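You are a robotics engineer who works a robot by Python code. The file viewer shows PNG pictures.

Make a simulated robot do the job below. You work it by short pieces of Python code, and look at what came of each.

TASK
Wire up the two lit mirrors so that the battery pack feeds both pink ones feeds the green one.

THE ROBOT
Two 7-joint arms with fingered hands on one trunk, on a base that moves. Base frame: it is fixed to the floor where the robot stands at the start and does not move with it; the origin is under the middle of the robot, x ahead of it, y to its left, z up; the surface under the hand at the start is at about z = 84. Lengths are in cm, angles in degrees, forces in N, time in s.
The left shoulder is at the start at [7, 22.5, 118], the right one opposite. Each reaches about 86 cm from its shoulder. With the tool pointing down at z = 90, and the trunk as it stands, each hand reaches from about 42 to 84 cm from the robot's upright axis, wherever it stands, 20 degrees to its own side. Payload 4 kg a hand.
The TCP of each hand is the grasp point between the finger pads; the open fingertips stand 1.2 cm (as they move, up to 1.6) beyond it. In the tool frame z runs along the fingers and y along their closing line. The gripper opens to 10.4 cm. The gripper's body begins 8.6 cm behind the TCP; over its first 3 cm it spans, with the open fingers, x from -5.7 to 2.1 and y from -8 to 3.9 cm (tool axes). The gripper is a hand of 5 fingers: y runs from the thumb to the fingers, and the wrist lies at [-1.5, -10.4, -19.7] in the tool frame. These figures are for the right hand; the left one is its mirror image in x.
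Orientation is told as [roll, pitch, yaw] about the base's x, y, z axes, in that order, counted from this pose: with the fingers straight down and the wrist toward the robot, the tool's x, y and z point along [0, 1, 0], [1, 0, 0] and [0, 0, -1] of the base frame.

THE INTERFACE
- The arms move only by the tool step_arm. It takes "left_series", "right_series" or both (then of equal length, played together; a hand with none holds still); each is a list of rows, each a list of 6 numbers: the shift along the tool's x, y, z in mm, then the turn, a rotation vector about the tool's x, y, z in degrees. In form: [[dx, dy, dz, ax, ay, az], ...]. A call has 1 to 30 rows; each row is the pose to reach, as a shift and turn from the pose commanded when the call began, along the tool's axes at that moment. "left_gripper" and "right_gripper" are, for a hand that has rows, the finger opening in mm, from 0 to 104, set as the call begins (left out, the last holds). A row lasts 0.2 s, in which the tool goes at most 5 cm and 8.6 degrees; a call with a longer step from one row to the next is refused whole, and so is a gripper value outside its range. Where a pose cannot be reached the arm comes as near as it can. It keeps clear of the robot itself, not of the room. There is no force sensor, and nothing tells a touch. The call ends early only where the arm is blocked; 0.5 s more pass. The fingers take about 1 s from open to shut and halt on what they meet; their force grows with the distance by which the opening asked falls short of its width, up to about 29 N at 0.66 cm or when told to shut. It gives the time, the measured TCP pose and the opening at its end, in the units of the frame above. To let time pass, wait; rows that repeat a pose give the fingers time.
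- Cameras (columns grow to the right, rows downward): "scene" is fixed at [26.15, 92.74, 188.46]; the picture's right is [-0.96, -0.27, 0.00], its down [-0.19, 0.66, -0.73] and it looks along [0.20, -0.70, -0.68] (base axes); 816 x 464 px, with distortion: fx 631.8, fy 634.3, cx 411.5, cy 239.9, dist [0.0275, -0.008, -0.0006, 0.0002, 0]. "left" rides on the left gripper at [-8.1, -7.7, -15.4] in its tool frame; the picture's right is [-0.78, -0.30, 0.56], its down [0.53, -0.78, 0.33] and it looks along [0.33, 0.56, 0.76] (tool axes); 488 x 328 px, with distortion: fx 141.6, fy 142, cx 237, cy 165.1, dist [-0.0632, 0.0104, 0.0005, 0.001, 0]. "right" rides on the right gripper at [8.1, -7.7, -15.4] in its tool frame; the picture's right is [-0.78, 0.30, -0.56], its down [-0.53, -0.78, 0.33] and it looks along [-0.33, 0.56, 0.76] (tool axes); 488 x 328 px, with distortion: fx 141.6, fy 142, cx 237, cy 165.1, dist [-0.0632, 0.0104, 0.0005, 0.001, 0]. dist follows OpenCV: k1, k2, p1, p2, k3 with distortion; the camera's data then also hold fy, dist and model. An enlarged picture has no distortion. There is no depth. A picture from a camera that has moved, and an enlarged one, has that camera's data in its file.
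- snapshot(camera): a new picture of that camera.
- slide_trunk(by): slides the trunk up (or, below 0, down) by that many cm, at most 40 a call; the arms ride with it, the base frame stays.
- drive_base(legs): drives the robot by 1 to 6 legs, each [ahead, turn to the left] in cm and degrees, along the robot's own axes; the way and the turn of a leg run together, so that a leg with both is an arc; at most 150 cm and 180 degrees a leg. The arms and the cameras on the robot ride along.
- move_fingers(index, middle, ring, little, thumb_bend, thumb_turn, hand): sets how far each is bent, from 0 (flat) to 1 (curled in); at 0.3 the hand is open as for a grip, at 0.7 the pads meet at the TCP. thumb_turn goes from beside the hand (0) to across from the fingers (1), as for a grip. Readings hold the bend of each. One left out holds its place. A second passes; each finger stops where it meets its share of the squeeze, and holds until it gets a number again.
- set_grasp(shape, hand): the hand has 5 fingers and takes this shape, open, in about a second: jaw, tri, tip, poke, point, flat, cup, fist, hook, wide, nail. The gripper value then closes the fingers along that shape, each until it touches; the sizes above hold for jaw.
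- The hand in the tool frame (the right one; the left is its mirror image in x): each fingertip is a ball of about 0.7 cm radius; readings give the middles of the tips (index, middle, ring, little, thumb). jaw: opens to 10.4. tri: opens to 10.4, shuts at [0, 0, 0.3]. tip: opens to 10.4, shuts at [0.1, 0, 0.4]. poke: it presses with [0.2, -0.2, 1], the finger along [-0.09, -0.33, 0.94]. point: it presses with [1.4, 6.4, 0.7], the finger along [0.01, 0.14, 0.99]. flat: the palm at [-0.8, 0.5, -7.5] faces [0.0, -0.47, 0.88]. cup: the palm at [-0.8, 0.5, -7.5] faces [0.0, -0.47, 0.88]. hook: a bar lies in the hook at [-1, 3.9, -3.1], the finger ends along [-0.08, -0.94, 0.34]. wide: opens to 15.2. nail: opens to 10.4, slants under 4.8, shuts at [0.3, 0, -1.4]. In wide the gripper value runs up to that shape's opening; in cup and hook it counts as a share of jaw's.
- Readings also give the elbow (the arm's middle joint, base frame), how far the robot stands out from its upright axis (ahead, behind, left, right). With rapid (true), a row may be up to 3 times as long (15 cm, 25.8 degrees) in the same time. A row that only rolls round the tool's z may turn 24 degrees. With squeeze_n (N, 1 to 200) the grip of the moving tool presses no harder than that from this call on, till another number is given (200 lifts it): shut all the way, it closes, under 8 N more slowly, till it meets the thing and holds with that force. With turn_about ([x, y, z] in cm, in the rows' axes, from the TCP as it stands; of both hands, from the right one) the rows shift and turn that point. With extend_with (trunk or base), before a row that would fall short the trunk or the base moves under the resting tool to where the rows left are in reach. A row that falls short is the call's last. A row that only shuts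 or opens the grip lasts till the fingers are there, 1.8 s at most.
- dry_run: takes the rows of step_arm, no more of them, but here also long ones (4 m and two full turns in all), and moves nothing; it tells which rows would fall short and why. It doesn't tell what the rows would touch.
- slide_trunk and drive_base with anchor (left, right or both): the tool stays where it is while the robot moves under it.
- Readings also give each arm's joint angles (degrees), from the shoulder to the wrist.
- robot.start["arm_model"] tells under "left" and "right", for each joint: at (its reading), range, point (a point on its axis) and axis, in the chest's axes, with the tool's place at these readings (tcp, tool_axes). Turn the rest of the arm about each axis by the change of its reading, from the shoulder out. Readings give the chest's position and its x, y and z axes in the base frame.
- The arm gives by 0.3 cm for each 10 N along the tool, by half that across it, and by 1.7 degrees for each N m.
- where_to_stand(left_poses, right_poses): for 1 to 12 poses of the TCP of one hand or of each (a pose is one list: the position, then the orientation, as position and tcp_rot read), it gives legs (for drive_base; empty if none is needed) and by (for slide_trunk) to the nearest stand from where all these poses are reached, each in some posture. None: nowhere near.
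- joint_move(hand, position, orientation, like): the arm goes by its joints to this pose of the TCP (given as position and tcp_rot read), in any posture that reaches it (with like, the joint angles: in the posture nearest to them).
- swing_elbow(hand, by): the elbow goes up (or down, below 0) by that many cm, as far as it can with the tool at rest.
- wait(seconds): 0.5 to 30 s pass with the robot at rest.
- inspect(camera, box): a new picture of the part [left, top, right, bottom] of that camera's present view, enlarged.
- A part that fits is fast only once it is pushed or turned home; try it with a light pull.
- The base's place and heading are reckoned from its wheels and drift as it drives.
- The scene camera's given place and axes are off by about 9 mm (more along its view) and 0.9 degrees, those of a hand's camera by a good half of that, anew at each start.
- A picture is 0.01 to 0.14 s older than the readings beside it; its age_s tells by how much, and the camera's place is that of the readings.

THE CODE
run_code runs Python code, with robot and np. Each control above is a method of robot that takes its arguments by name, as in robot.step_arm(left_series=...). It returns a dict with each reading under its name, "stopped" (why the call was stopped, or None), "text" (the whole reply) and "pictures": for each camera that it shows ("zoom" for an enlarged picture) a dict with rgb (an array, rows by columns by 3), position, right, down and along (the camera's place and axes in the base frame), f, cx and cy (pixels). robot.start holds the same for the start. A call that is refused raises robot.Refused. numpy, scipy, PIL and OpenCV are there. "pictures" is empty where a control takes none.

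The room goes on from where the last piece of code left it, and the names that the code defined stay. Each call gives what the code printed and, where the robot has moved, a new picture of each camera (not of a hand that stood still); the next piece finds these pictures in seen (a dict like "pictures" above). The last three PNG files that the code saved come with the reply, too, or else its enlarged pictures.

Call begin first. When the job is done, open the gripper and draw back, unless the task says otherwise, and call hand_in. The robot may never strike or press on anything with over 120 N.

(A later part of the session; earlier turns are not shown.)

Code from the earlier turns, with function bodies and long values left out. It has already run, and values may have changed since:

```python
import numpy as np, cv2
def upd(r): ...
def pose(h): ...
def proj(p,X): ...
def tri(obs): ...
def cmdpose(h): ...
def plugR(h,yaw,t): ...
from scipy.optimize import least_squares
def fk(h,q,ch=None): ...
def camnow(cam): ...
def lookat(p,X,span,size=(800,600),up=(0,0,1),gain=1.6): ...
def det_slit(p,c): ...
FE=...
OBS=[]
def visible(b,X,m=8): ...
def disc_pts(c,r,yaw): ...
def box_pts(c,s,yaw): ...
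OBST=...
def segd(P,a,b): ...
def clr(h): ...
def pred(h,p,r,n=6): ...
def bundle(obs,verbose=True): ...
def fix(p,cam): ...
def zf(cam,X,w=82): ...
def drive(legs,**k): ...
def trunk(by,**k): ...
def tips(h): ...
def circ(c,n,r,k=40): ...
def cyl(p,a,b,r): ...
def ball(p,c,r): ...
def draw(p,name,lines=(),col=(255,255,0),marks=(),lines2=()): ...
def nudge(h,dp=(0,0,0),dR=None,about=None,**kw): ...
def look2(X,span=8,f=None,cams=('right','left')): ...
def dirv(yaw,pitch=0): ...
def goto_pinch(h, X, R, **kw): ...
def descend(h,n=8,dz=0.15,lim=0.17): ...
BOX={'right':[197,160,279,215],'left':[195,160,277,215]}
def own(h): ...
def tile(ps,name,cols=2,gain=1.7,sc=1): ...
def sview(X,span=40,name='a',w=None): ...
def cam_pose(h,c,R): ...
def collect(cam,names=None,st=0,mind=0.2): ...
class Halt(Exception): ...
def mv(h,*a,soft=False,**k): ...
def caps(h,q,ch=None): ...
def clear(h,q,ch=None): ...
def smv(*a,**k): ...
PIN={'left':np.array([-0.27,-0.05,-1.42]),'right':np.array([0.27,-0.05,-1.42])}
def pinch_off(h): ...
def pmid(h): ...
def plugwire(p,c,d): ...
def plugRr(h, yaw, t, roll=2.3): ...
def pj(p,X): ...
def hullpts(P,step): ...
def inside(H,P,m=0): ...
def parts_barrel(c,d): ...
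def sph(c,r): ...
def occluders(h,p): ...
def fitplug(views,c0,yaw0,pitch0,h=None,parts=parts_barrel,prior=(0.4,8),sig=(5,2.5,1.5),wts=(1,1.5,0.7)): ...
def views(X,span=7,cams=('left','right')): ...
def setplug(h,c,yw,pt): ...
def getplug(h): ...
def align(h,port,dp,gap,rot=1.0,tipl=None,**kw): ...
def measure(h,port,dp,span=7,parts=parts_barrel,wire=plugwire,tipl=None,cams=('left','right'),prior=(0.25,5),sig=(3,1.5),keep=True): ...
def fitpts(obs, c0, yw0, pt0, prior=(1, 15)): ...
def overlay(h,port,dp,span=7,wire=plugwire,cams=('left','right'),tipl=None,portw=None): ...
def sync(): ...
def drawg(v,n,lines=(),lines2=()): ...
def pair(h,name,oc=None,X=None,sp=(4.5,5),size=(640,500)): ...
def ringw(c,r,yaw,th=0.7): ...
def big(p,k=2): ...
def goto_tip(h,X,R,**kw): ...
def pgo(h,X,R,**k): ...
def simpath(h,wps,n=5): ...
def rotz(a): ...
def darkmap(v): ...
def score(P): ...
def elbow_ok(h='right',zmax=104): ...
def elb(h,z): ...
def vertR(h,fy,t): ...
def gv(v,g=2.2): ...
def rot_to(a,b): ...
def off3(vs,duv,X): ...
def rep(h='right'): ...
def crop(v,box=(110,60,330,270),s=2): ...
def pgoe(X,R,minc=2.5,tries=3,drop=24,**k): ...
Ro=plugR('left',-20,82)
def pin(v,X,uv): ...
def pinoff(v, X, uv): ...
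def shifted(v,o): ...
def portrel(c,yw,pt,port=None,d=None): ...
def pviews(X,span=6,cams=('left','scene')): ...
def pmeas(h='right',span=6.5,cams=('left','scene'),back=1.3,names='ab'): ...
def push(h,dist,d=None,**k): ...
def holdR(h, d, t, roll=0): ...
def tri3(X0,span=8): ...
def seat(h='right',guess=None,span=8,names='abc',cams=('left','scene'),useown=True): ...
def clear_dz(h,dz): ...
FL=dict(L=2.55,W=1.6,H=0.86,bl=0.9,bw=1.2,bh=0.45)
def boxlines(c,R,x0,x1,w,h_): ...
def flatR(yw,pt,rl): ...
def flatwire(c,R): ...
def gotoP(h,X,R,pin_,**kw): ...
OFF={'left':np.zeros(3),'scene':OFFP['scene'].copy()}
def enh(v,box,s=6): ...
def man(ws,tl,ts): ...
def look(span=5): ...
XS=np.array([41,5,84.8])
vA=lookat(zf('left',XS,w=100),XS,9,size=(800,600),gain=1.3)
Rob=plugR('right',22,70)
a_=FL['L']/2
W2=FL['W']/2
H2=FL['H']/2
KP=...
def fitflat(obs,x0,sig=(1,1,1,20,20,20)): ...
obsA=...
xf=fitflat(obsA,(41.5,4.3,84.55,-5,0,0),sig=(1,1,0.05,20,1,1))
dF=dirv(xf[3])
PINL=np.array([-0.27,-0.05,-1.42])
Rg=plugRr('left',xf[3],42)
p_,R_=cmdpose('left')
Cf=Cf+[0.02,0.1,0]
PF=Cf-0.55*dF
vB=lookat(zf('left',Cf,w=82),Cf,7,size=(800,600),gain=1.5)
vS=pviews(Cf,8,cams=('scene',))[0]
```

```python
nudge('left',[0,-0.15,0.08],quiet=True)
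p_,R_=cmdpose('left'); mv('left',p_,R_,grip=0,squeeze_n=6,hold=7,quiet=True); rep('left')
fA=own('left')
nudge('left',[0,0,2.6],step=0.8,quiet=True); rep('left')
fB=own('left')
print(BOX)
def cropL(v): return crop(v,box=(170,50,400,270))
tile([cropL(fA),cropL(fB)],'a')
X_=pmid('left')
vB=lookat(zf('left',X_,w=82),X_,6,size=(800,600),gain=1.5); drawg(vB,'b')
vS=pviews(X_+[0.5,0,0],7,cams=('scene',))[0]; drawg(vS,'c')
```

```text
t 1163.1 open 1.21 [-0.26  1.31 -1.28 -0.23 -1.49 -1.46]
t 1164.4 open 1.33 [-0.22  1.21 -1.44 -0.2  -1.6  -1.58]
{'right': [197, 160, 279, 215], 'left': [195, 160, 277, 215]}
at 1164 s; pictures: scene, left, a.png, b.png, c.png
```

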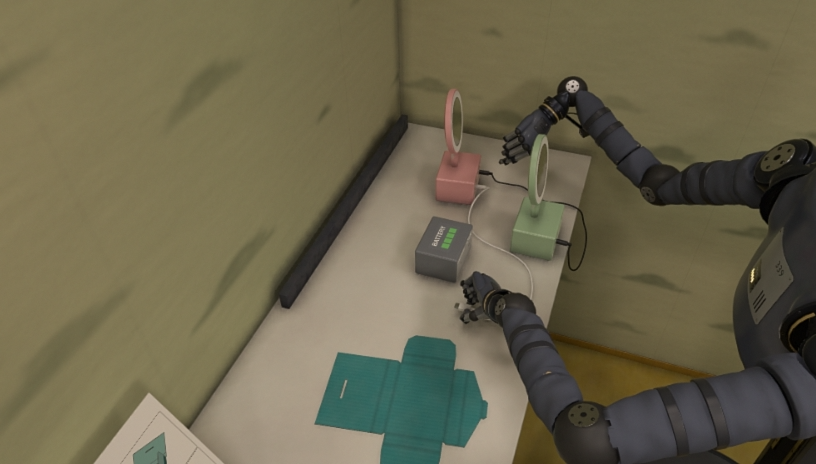

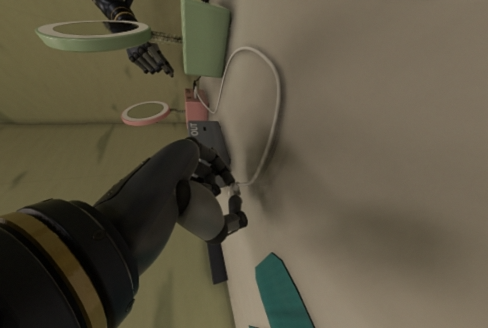

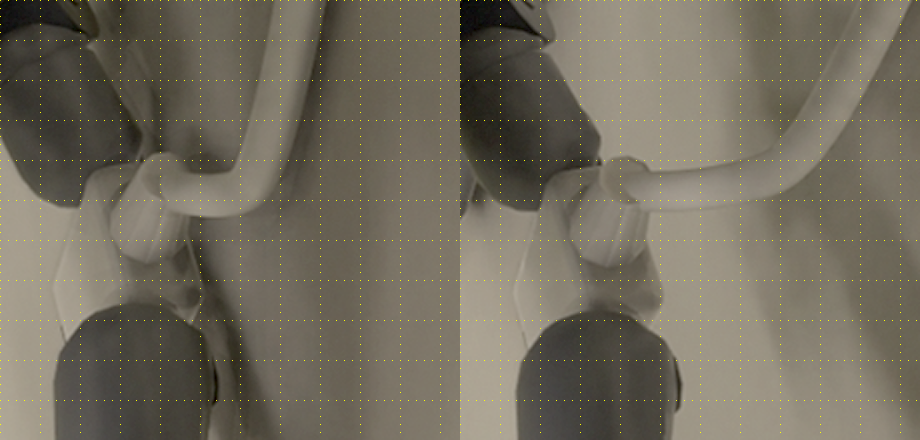

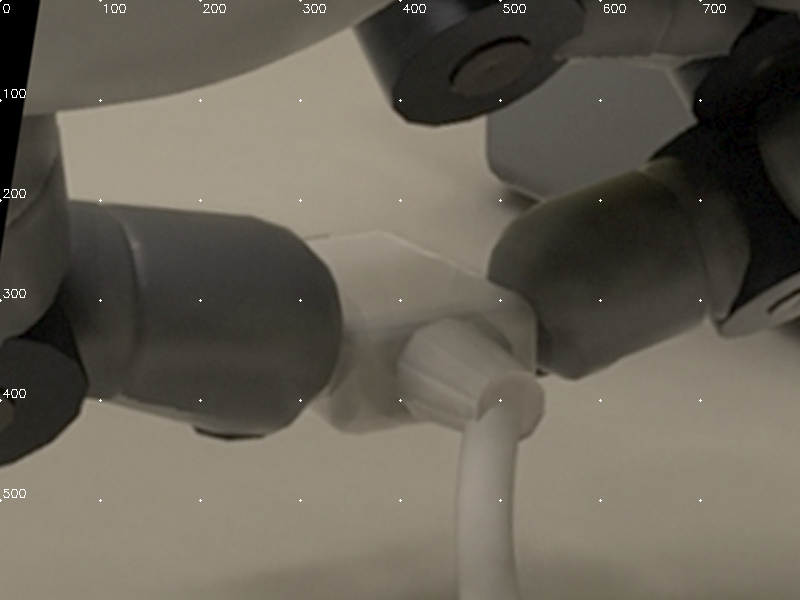

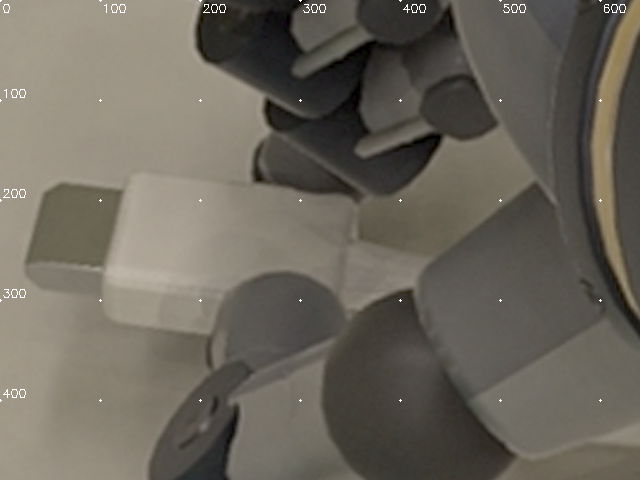

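```python
p_,R_=cmdpose('left'); mv('left',p_,R_,grip=0,squeeze_n=10,hold=2,quiet=True); rep('left'); fC=own('left')
Rob=plugR('right',20,68)
pgo('right',(44,-36.5,97.5),Rob,minc=2.5)
upd(robot.wait(seconds=6)); rep('left'); fD=own('left')
tile([cropL(o_) for o_ in (fB,fC,fD)],'a',cols=3)
bO=np.array([43.4,-13.9,88.0])
vR=lookat(zf('right',bO,w=82),bO,10,size=(640,480)); drawg(vR,'b')
vS=pviews(bO,10,cams=('scene',))[0]; drawg(vS,'c')
```

```text
t 1165.1 open 1.28 [-0.31  1.32 -1.23 -0.29 -1.57 -1.53]
right [43.62, -36.47, 97.72] [-67.9, -0.1, 110.4] open 2.54 J [47.2, 33.5, 22.5, 46.9, 78.2, -101.5, -156.9] el [6.92, -32.9, 101.92] t 1167.2 stop None
   clear [(4.9, 'fore', 'rwall'), (5.2, 'knuck', 'gring'), (5.8, 'wrist', 'rwall')]
t 1173.2 open 1.28 [-0.31  1.32 -1.23 -0.29 -1.57 -1.53]
at 1173 s; pictures: scene, right, a.png, b.png, c.png
```

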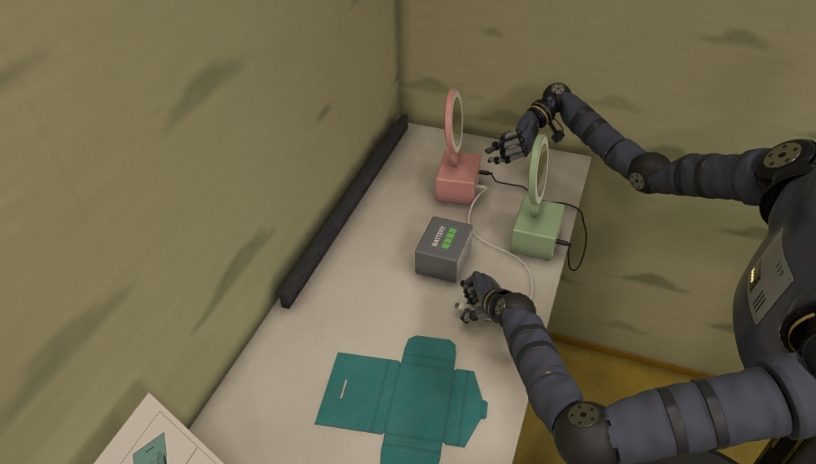

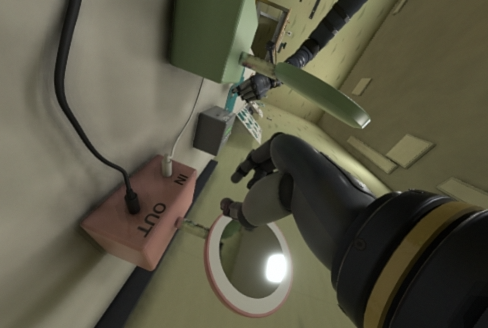

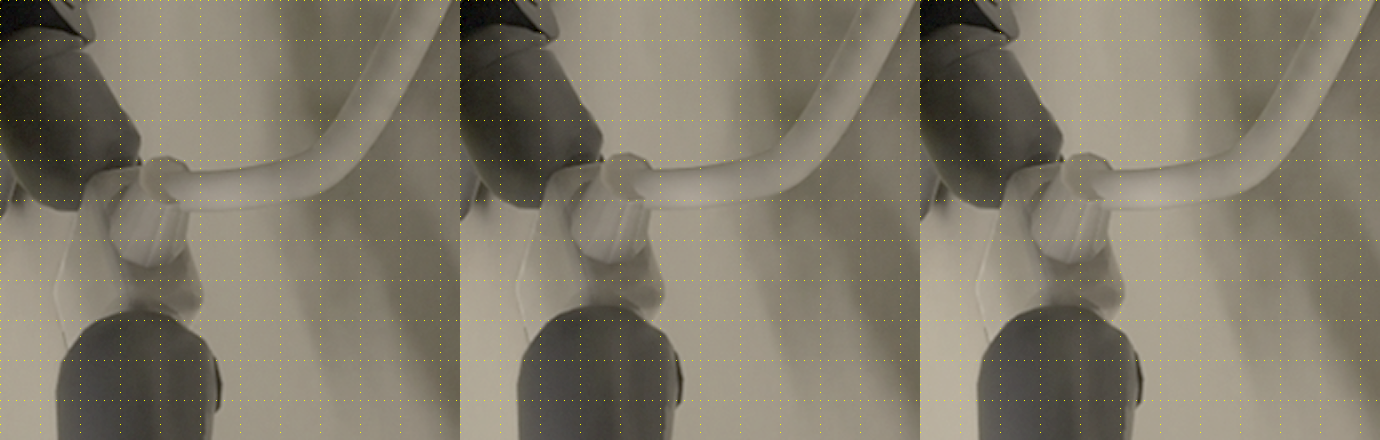

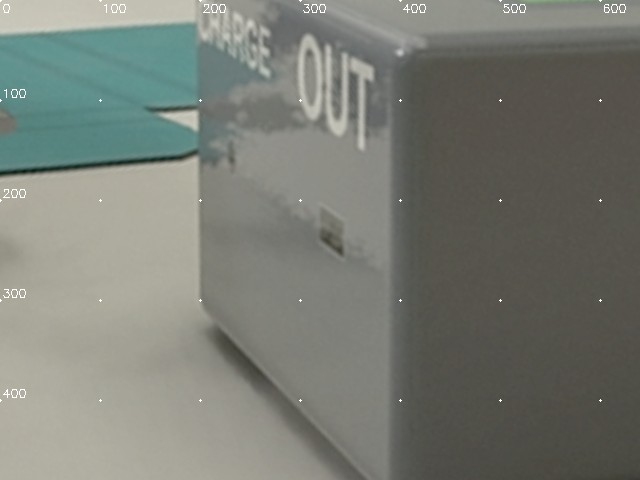

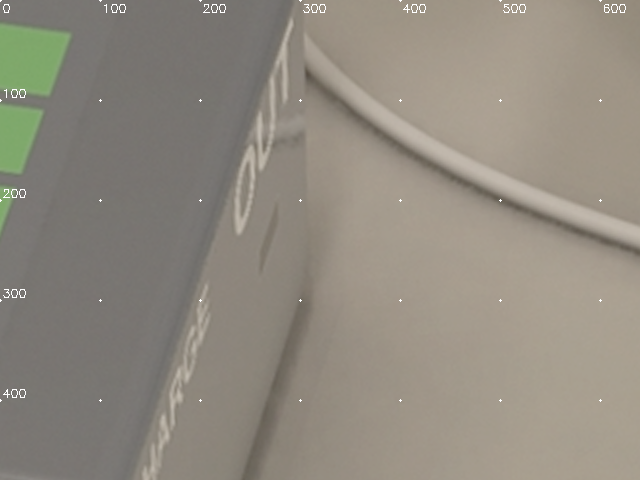

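```python
def caps(h,q,ch=None):
    p,R,pts=fk(h,q,ch); m=1 if h=='right' else -1
    T=lambda v:p+R@np.array([m*v[0],v[1],v[2]])
    return {'upper':(pts[1],pts[3],7),'fore':(pts[3],pts[5],5.5),'wrist':(pts[5],T([-1.5,-3,-10.5]),4.6),'cam':(pts[5],T([8.8,-8.4,-16.3]),2.2),'knuck':(T([0.9,2.2,-8.4]),T([-4.5,1.5,-8.2]),1.5),'thumb':(T([0.5,-4,-8]),T([0,-3.5,-4]),2),
      'prox':(T([0.4,3.8,-4]),T([0.9,2.5,-8.2]),1.0),'pip':(T([0.5,4,-3.2]),T([-4.3,3,-4.5]),1.0),'tips':(T([0.2,2.5,-1.4]),T([0.2,-3.5,-1.4]),0.7)}
for k in OBST: OBST[k]=OBST[k]+np.array([-0.35,0,0])
FE['bOUT']=np.array([43.35,-13.9,88.0]); FE['bCH']=np.array([43.76,-7.5,88.0])
collect('left',names=['bOUT','bCH'],st=10)
dp=dirv(-3.7); lf=dirv(86.3)
Ri=plugRr('left',-3.7,42)
pgo('left',(39.5,-1,92.5),Ri,minc=1.5)
collect('left',names=['bOUT','bCH'],st=10)
pgo('left',(38.5,-10,93),Ri,minc=1.5)
collect('left',names=['bOUT','bCH'],st=10); rep('left')
fE=own('left'); tile([cropL(o_) for o_ in (fD,fE)],'a',cols=2)
ob=[o for o in OBS if o['st']==10 and o['name']=='bOUT']; print(len(ob))
```

```text
left [('bOUT', [43.36, -13.71, 88.03])]
left [40.76, -0.82, 91.81] [42.3, -2.3, -93.5] open 1.24 J [79.7, 17.9, -97.1, 87.0, 49.3, -28.9, -16.4] el [17.32, 38.9, 113.13] t 1174.7 stop None
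   clear [(3.7, 'tips', 'bat'), (5.0, 'pip', 'bat'), (5.8, 'prox', 'bat')]
left [('bOUT', [43.36, -13.62, 88.24]), ('bCH', [43.77, -7.3, 88.23])]
left [39.74, -10.2, 92.24] [42.2, -2.1, -93.7] open 1.24 J [78.0, 3.4, -94.5, 76.7, 46.0, -33.6, -13.2] el [18.29, 30.42, 112.04] t 1176.5 stop None
   clear [(4.2, 'knuck', 'gring'), (4.4, 'pip', 'gbase'), (4.4, 'tips', 'bat')]
left [('bOUT', [43.36, -13.63, 88.36]), ('bCH', [43.77, -7.32, 88.35])]
t 1176.5 open 1.24 [-0.44  1.35 -1.31 -0.18 -1.59 -1.48]
3
at 1177 s; pictures: scene, left, a.png
```

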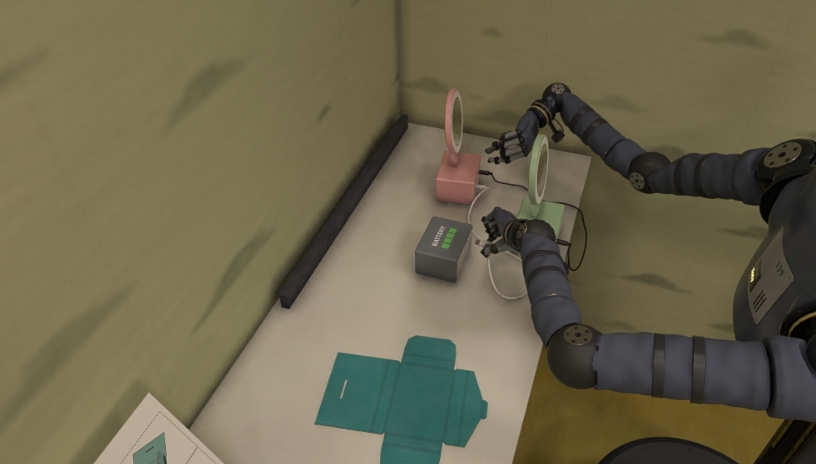

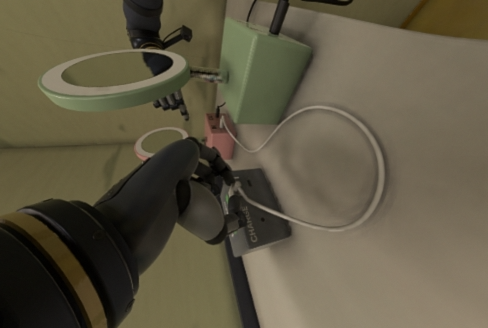

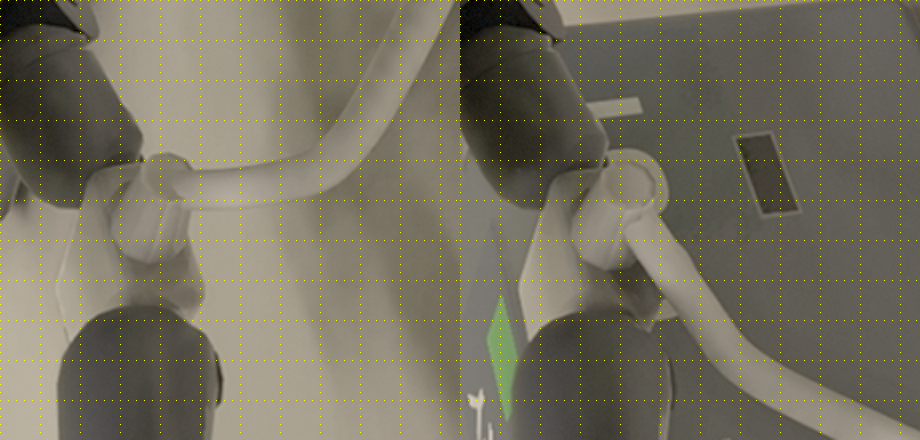

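```python
vL=lookat(zf('left',bO,w=82),bO,6,size=(640,480)); 
Xp=np.array(ob[-1]['X']); uvL=proj(vL,Xp)[0]
q,e_=tri([(vL,uvL),(vR,(332,232))]); print(q,e_)
PORT=q.copy()
OFF={'right':pinoff(vR,PORT,(332,232)),'scene':OFF['scene']+pinoff(vS,PORT,(268,238))}; print(OFF)
pgo('left',PORT-4.8*dp+[0,0,3.5],Ri,minc=1.0)
pgo('left',PORT-4.6*dp+[0,0,0.2],Ri,minc=0.8); rep('left')
ws=pviews(PORT-1.8*dp,7,cams=('right','scene'))
for v,n in zip(ws,'ab'): drawg(v,n)
X_=pmid('left'); vo=lookat(zf('left',X_,w=82),X_,6,size=(800,600),gain=1.7); drawg(vo,'c')
```

```text
[ 43.65 -13.83  88.15] [0.06, 0.06]
{'right': array([0.03, 0.  , 0.05]), 'scene': array([ 1.47, -0.45,  0.86])}
left [40.06, -13.45, 90.93] [42.3, -2.2, -93.7] open 1.22 J [76.4, -3.2, -94.8, 68.2, 46.4, -31.8, -14.7] el [17.71, 26.88, 111.15] t 1177.9 stop None
   clear [(2.4, 'pip', 'gbase'), (2.4, 'prox', 'gbase'), (2.6, 'knuck', 'gring')]
left [40.25, -13.57, 87.72] [42.3, -2.2, -93.7] open 1.2 J [71.2, -3.9, -92.4, 64.9, 43.6, -30.5, -18.3] el [16.7, 26.3, 107.89] t 1178.6 stop None
   clear [(1.1, 'prox', 'gbase'), (1.6, 'knuck', 'gbase'), (2.5, 'pip', 'bat')]
t 1178.6 open 1.2 [-0.28  1.31 -1.33 -0.31 -1.53 -1.5 ]
at 1179 s; pictures: scene, left, a.png, b.png, c.png
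```

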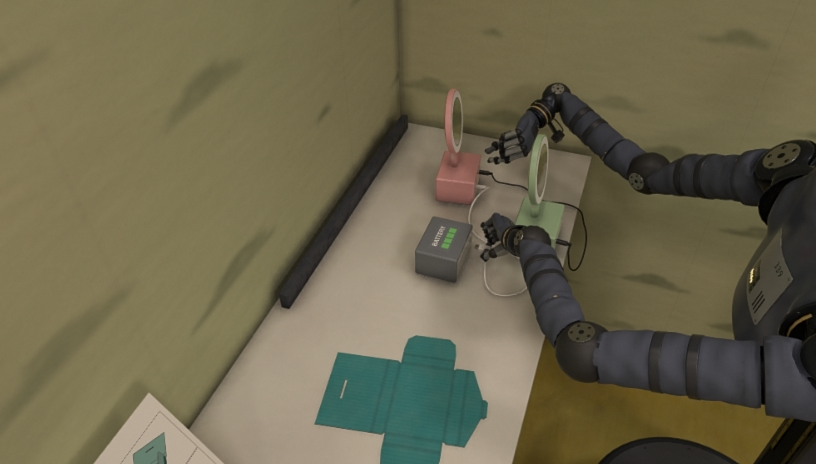

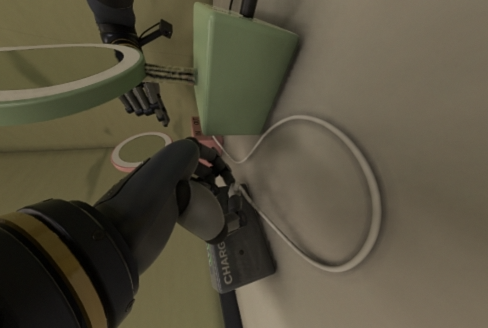

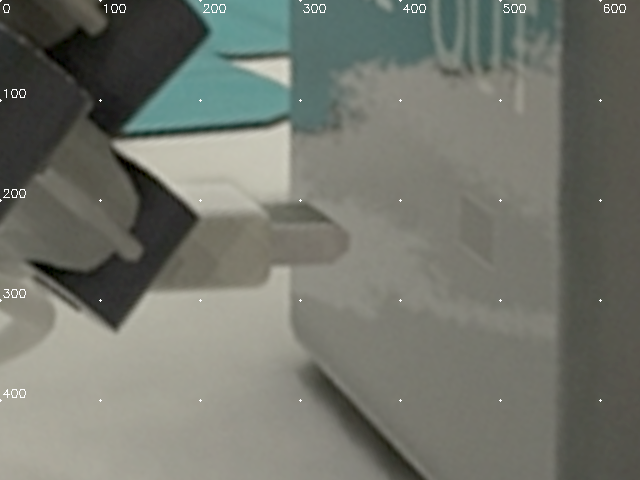

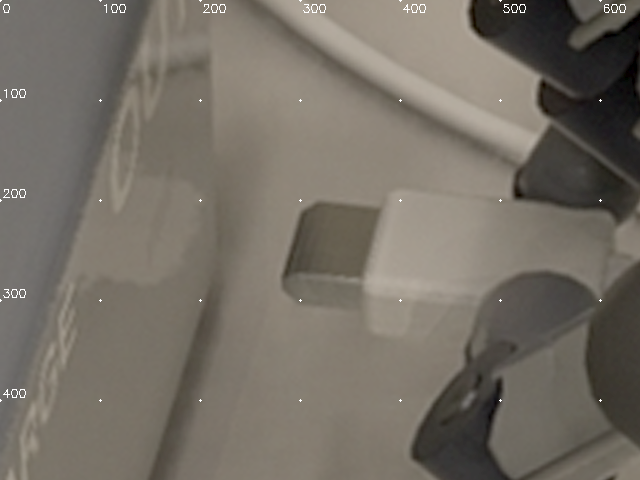

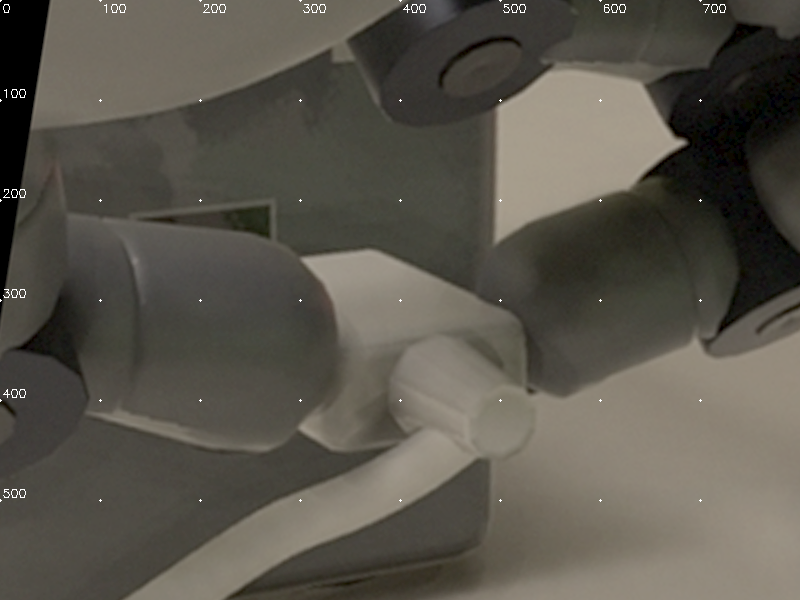

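```python
ez=np.array([0,0,1.])
def portwire(): 
    return [np.array([PORT+s1*lf*w/2+s2*ez*h_/2 for s1,s2 in ((1,1),(-1,1),(-1,-1),(1,-1),(1,1))]) for w,h_ in ((1.32,0.55),)]
vo2=shifted(vo,pinoff(vo,PORT-0.66*lf+0.275*ez,(271,205))); print(vo2['position']-vo['position'],proj(vo2,PORT+0.66*lf+0.275*ez))
obs=[(ws[0],'ktr',(330,222)),(ws[0],'kbr',(331,263)),(ws[0],'ktl',(299,203)),(ws[0],'tfr',(271,212)),(ws[0],'bfr',(271,289)),(ws[0],'tfl',(234,180)),
     (ws[1],'ktr',(311,203)),(ws[1],'ktl',(297,273)),(ws[1],'kbl',(300,305)),(ws[1],'tfr',(386,189)),(ws[1],'tfl',(367,282)),(ws[1],'bfl',(368,335)),(ws[1],'trr',(617,210)),
     (vo2,'tfr',(372,247)),(vo2,'trr',(529,311)),(vo2,'brl',(337,455)),(vo2,'rel',(503,423))]
xf=fitflat(obs,np.r_[PORT-4*dp,-3.7,0,0])
def flatrel(x):
    R=flatR(*x[3:]); e=x[:3]+2.175*R[:,0]-PORT; print('gap %.2f left %.2f up %.2f yaw %.1f pitch %.1f roll %.1f'%(-e@dp,e@lf,e[2],*x[3:])); return e
flatrel(xf)
for v,n in zip(ws+[vo2],'abc'): draw(v,n,lines=flatwire(xf[:3],flatR(*xf[3:])),lines2=portwire())
```

```text
[0.08 0.08 0.12] [[137.86 219.41]]
[ 39.93 -13.35  88.21  -1.94  -0.38   1.14] rms 0.034
gap 1.57 left 0.31 up 0.04 yaw -1.9 pitch -0.4 roll 1.1
at 1179 s; pictures: a.png, b.png, c.png
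```

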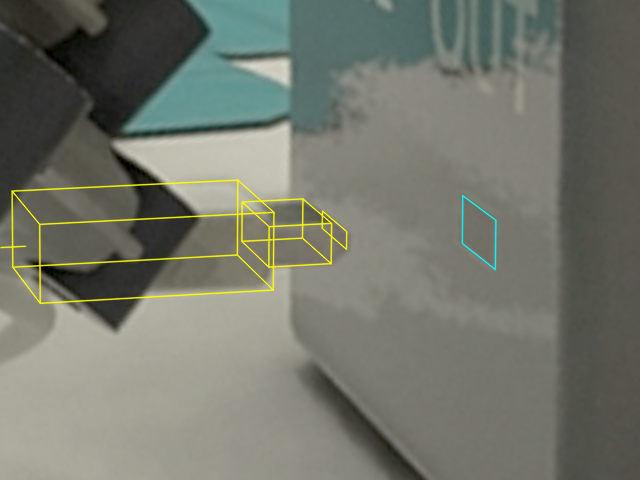

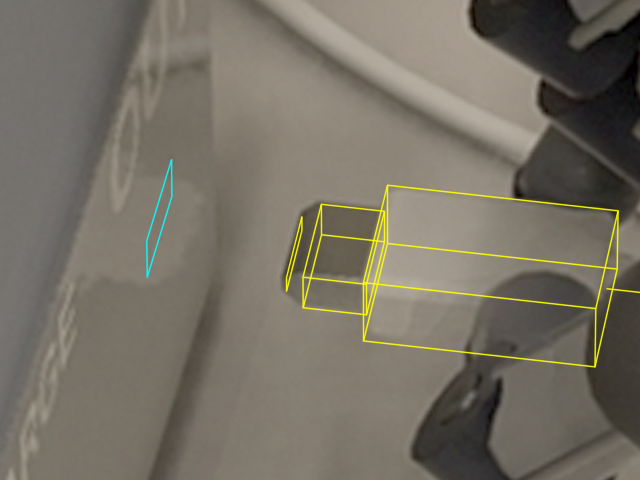

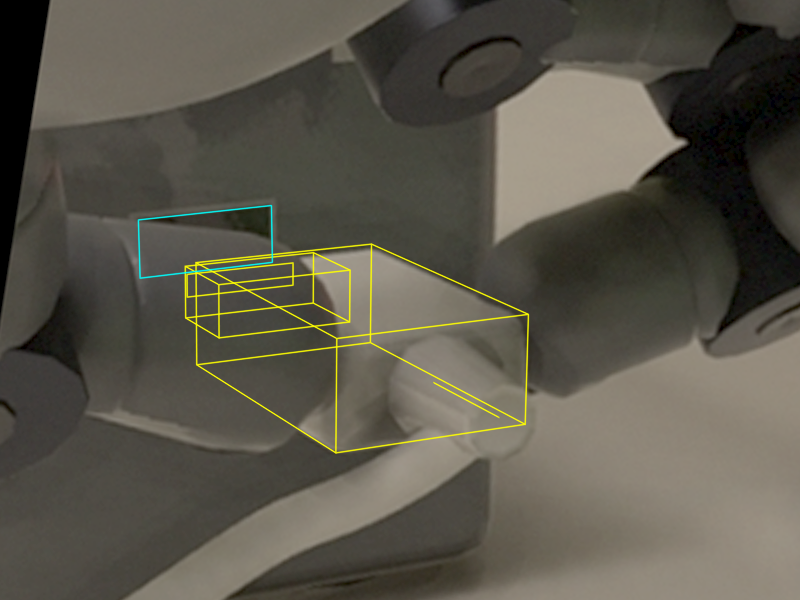

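```python
Rcur=flatR(*xf[3:]); tip_=xf[:3]+2.175*Rcur[:,0]; Rw=flatR(-3.5,0,0)
nudge('left',PORT-0.35*dp-tip_,dR=Rw@Rcur.T,about=tip_,step=0.4,astep=2,quiet=True)
def flook(gap,span=5):
    ws=pviews(PORT-1.0*dp,span,cams=('right','scene'))
    c_=PORT-(gap+2.175)*dp
    for v,n in zip(ws,'ab'): draw(v,n,lines=flatwire(c_,flatR(-3.7,0,0)),lines2=portwire())
    return ws
ws=flook(0.35); rep('left'); print(clr('left')); tile(ws,'c',gain=1.0)
```

```text
t 1180.5 open 1.2 [-0.28  1.31 -1.33 -0.31 -1.53 -1.5 ]
[(1.4, 'knuck', 'gbase'), (1.5, 'prox', 'gbase'), (1.6, 'pip', 'bat')]
at 1180 s; pictures: scene, left, a.png, b.png, c.png
```

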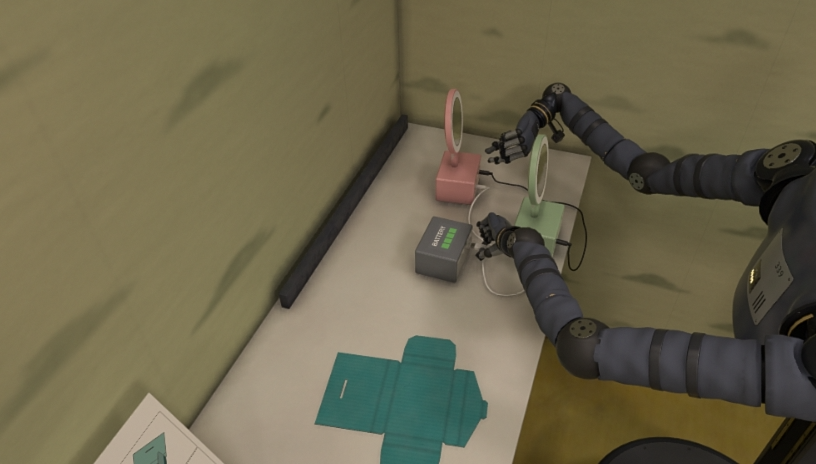

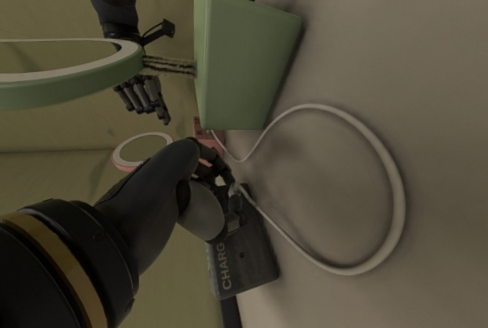

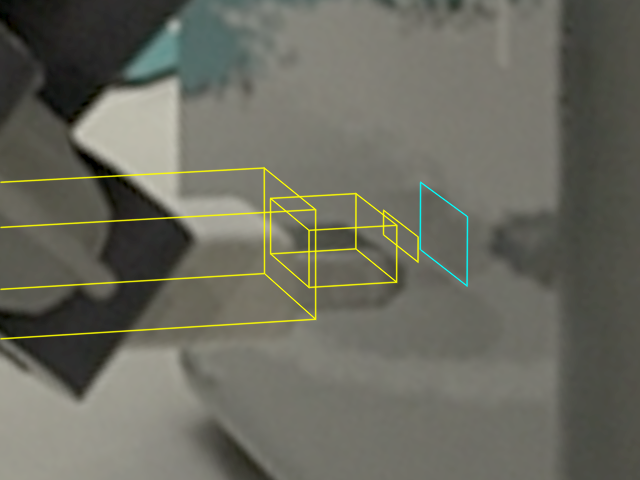

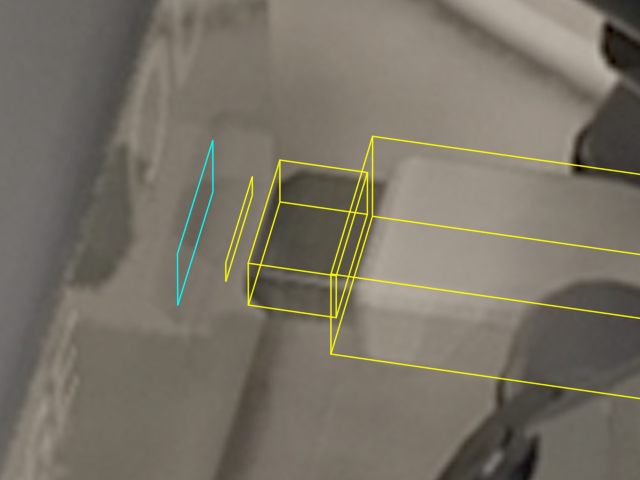

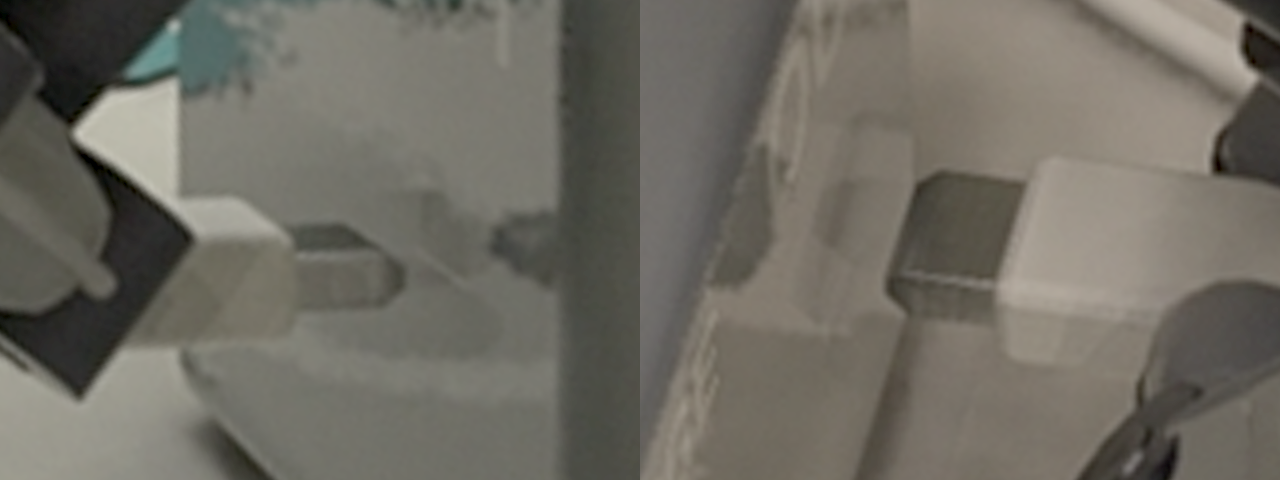

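```python
o,res=off3(ws,[(-14,23),(21,13)],PORT); print(o,res,'along',o@dp,'left',o@lf)
nudge('left',-o+0.1*dp,quiet=True)
ws=flook(0.25); tile(ws,'c',gain=1.0)
```

```text
[-0.15 -0.06 -0.17] [-0.01  0.   -0.01 -0.01] along -0.14317564492000115 left -0.06785058672302466
at 1181 s; pictures: scene, left, a.png, b.png, c.png
```

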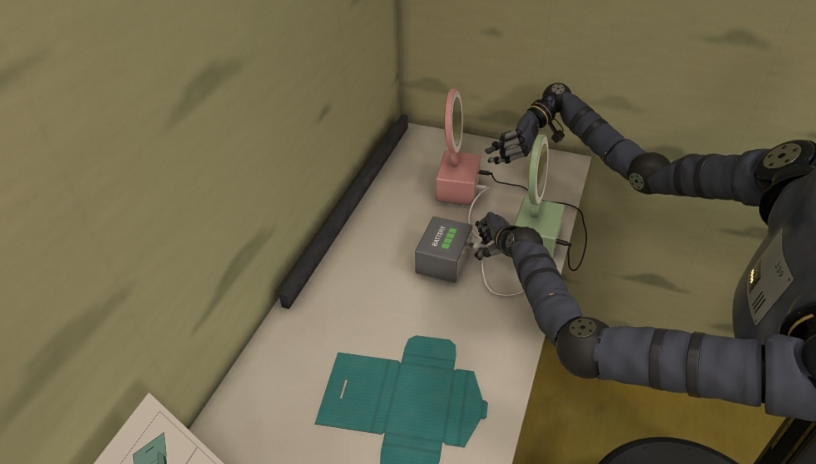

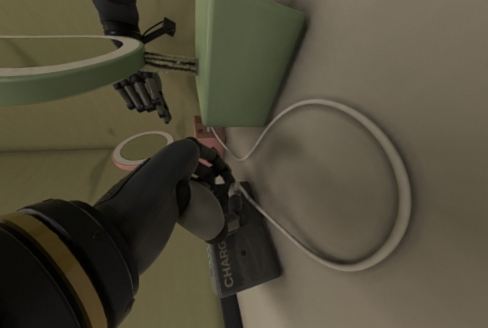

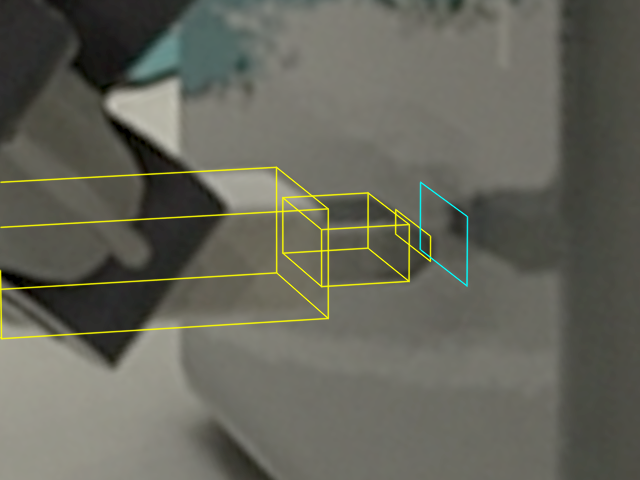

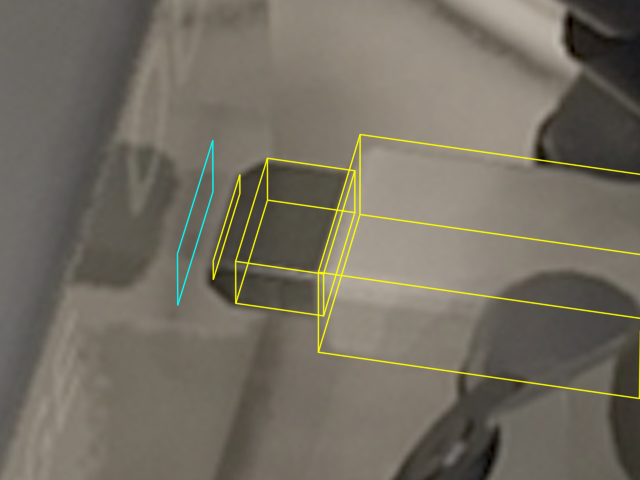

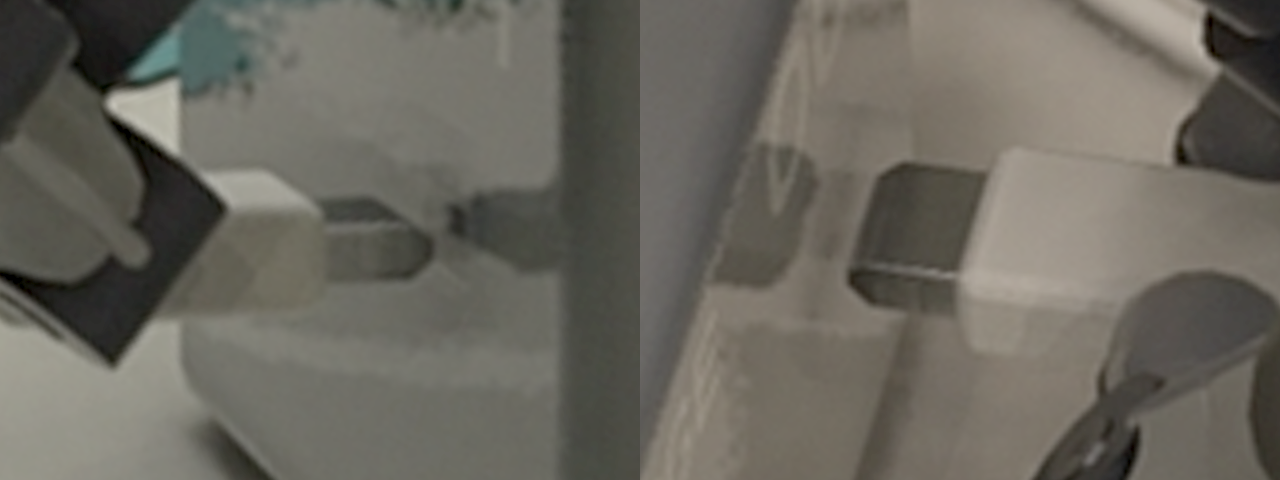

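```python
print(pose('left'), cmdpose('left'))
ws=flook(0.25)
tile(ws,'c',gain=1.0)
```

```text
(array([ 41.62, -13.87,  87.6 ]), array([[ 0.74, -0.09,  0.67],
       [-0.02, -0.99, -0.1 ],
       [ 0.68,  0.06, -0.73]])) (array([ 41.65, -13.99,  87.6 ]), array([[ 0.74, -0.09,  0.67],
       [-0.03, -0.99, -0.11],
       [ 0.67,  0.06, -0.74]]))
at 1181 s; pictures: a.png, b.png, c.png
```

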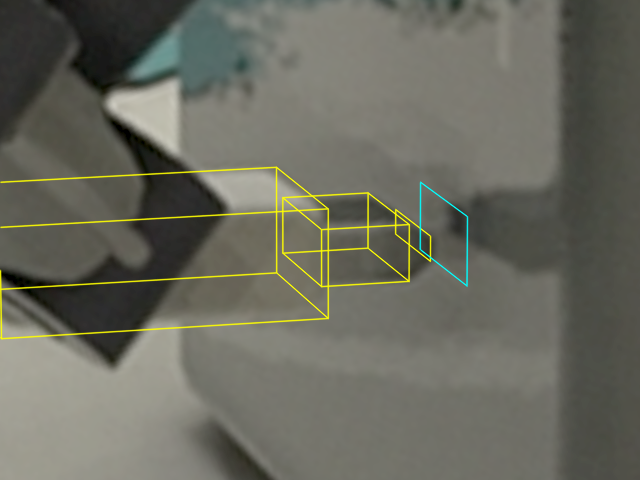

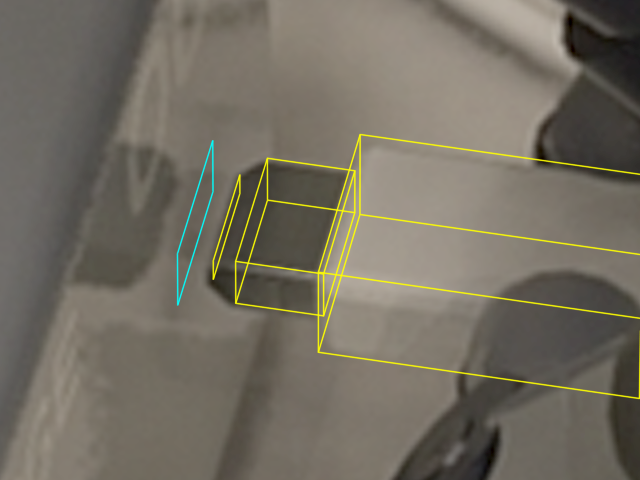

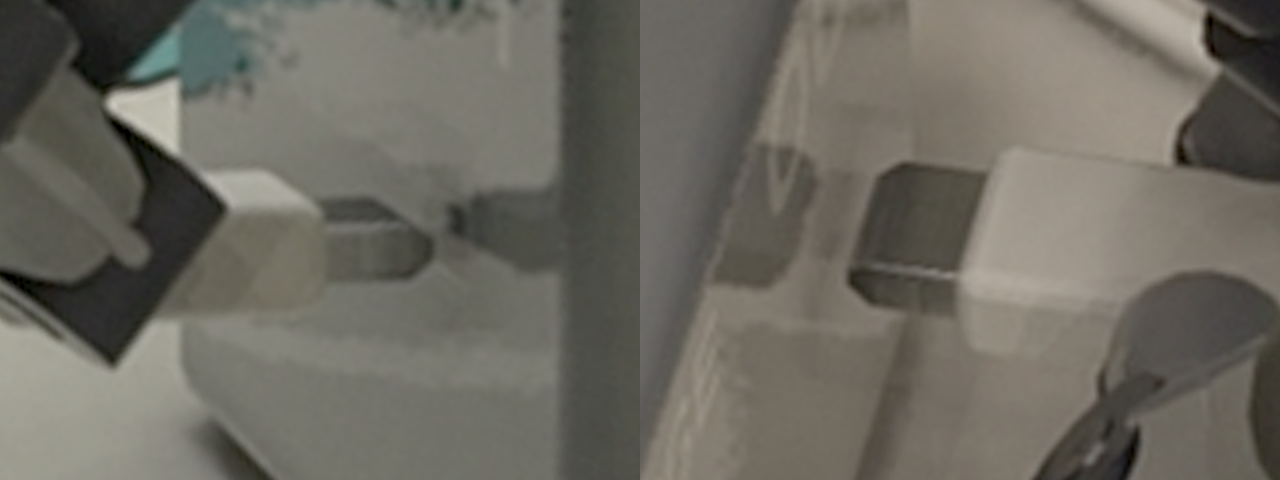

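```python
nudge('left',-0.06*lf,step=0.15,quiet=True)
push('left',0.55)
ws=flook(-0.3)
tile(ws,'c',gain=1.0)
```

```text
cmd-meas along 0.19 [ 0.19 -0.05 -0.07]
t 1182.8 open 1.24 [-0.29  1.32 -1.36 -0.31 -1.53 -1.5 ]
at 1183 s; pictures: scene, left, a.png, b.png, c.png
```

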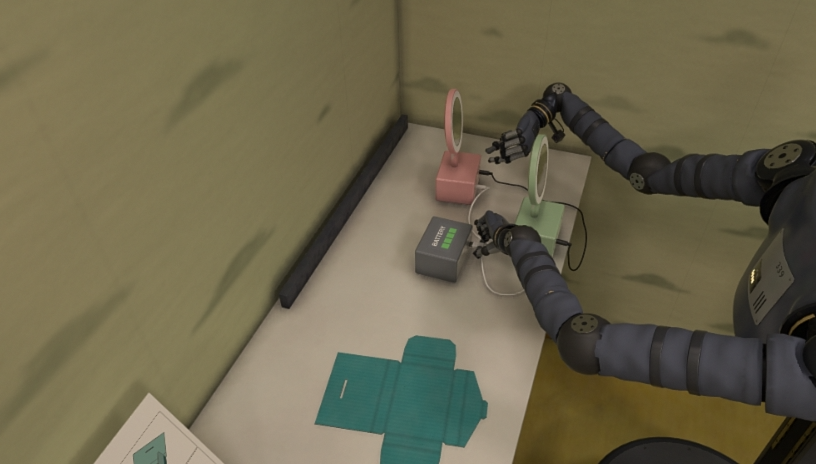

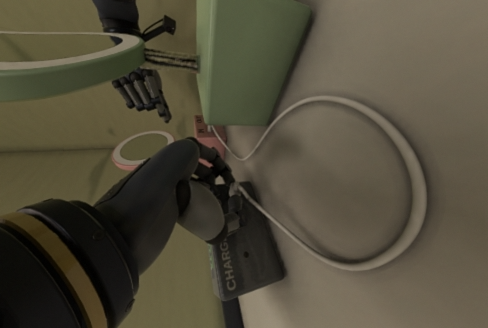

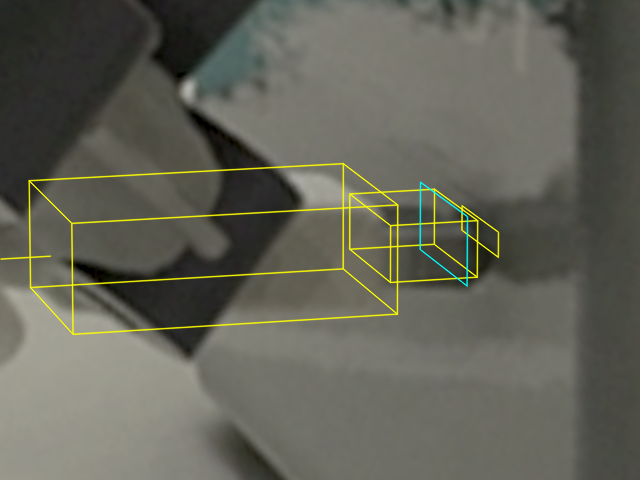

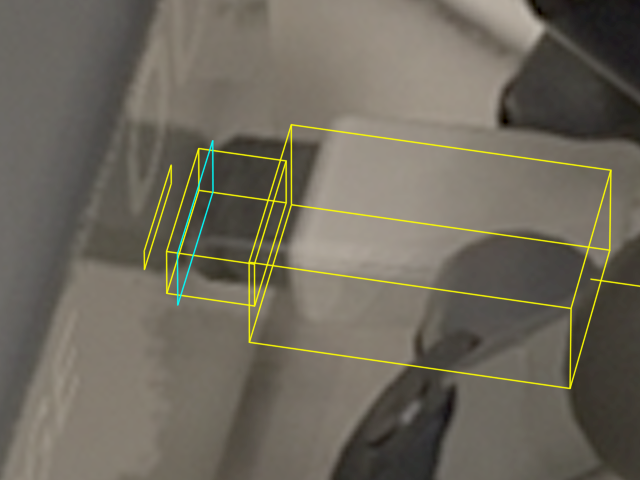

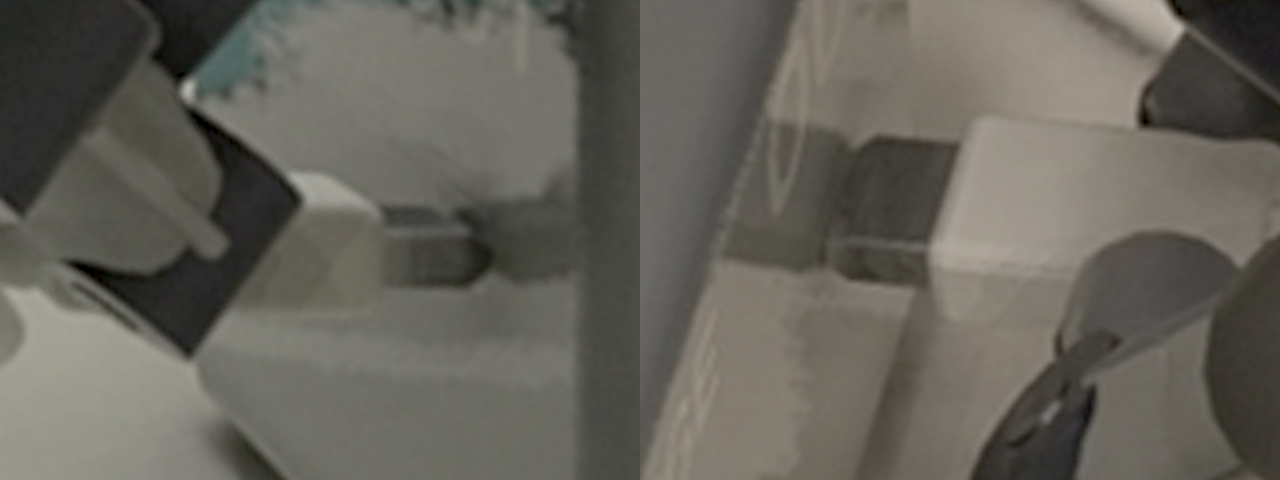

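```python
print(pose('left')[0], cmdpose('left')[0], pose('right')[0], cmdpose('right')[0])
ws=flook(-0.1,span=4)
w2=pviews(PORT,16,cams=('right','scene'))
tile(ws+w2,'c',gain=1.2)
```

```text
[ 42.   -14.03  87.67] [ 42.19 -14.08  87.6 ] [ 43.7  -36.54  97.65] [ 43.67 -36.51  97.66]
at 1183 s; pictures: a.png, b.png, c.png
```

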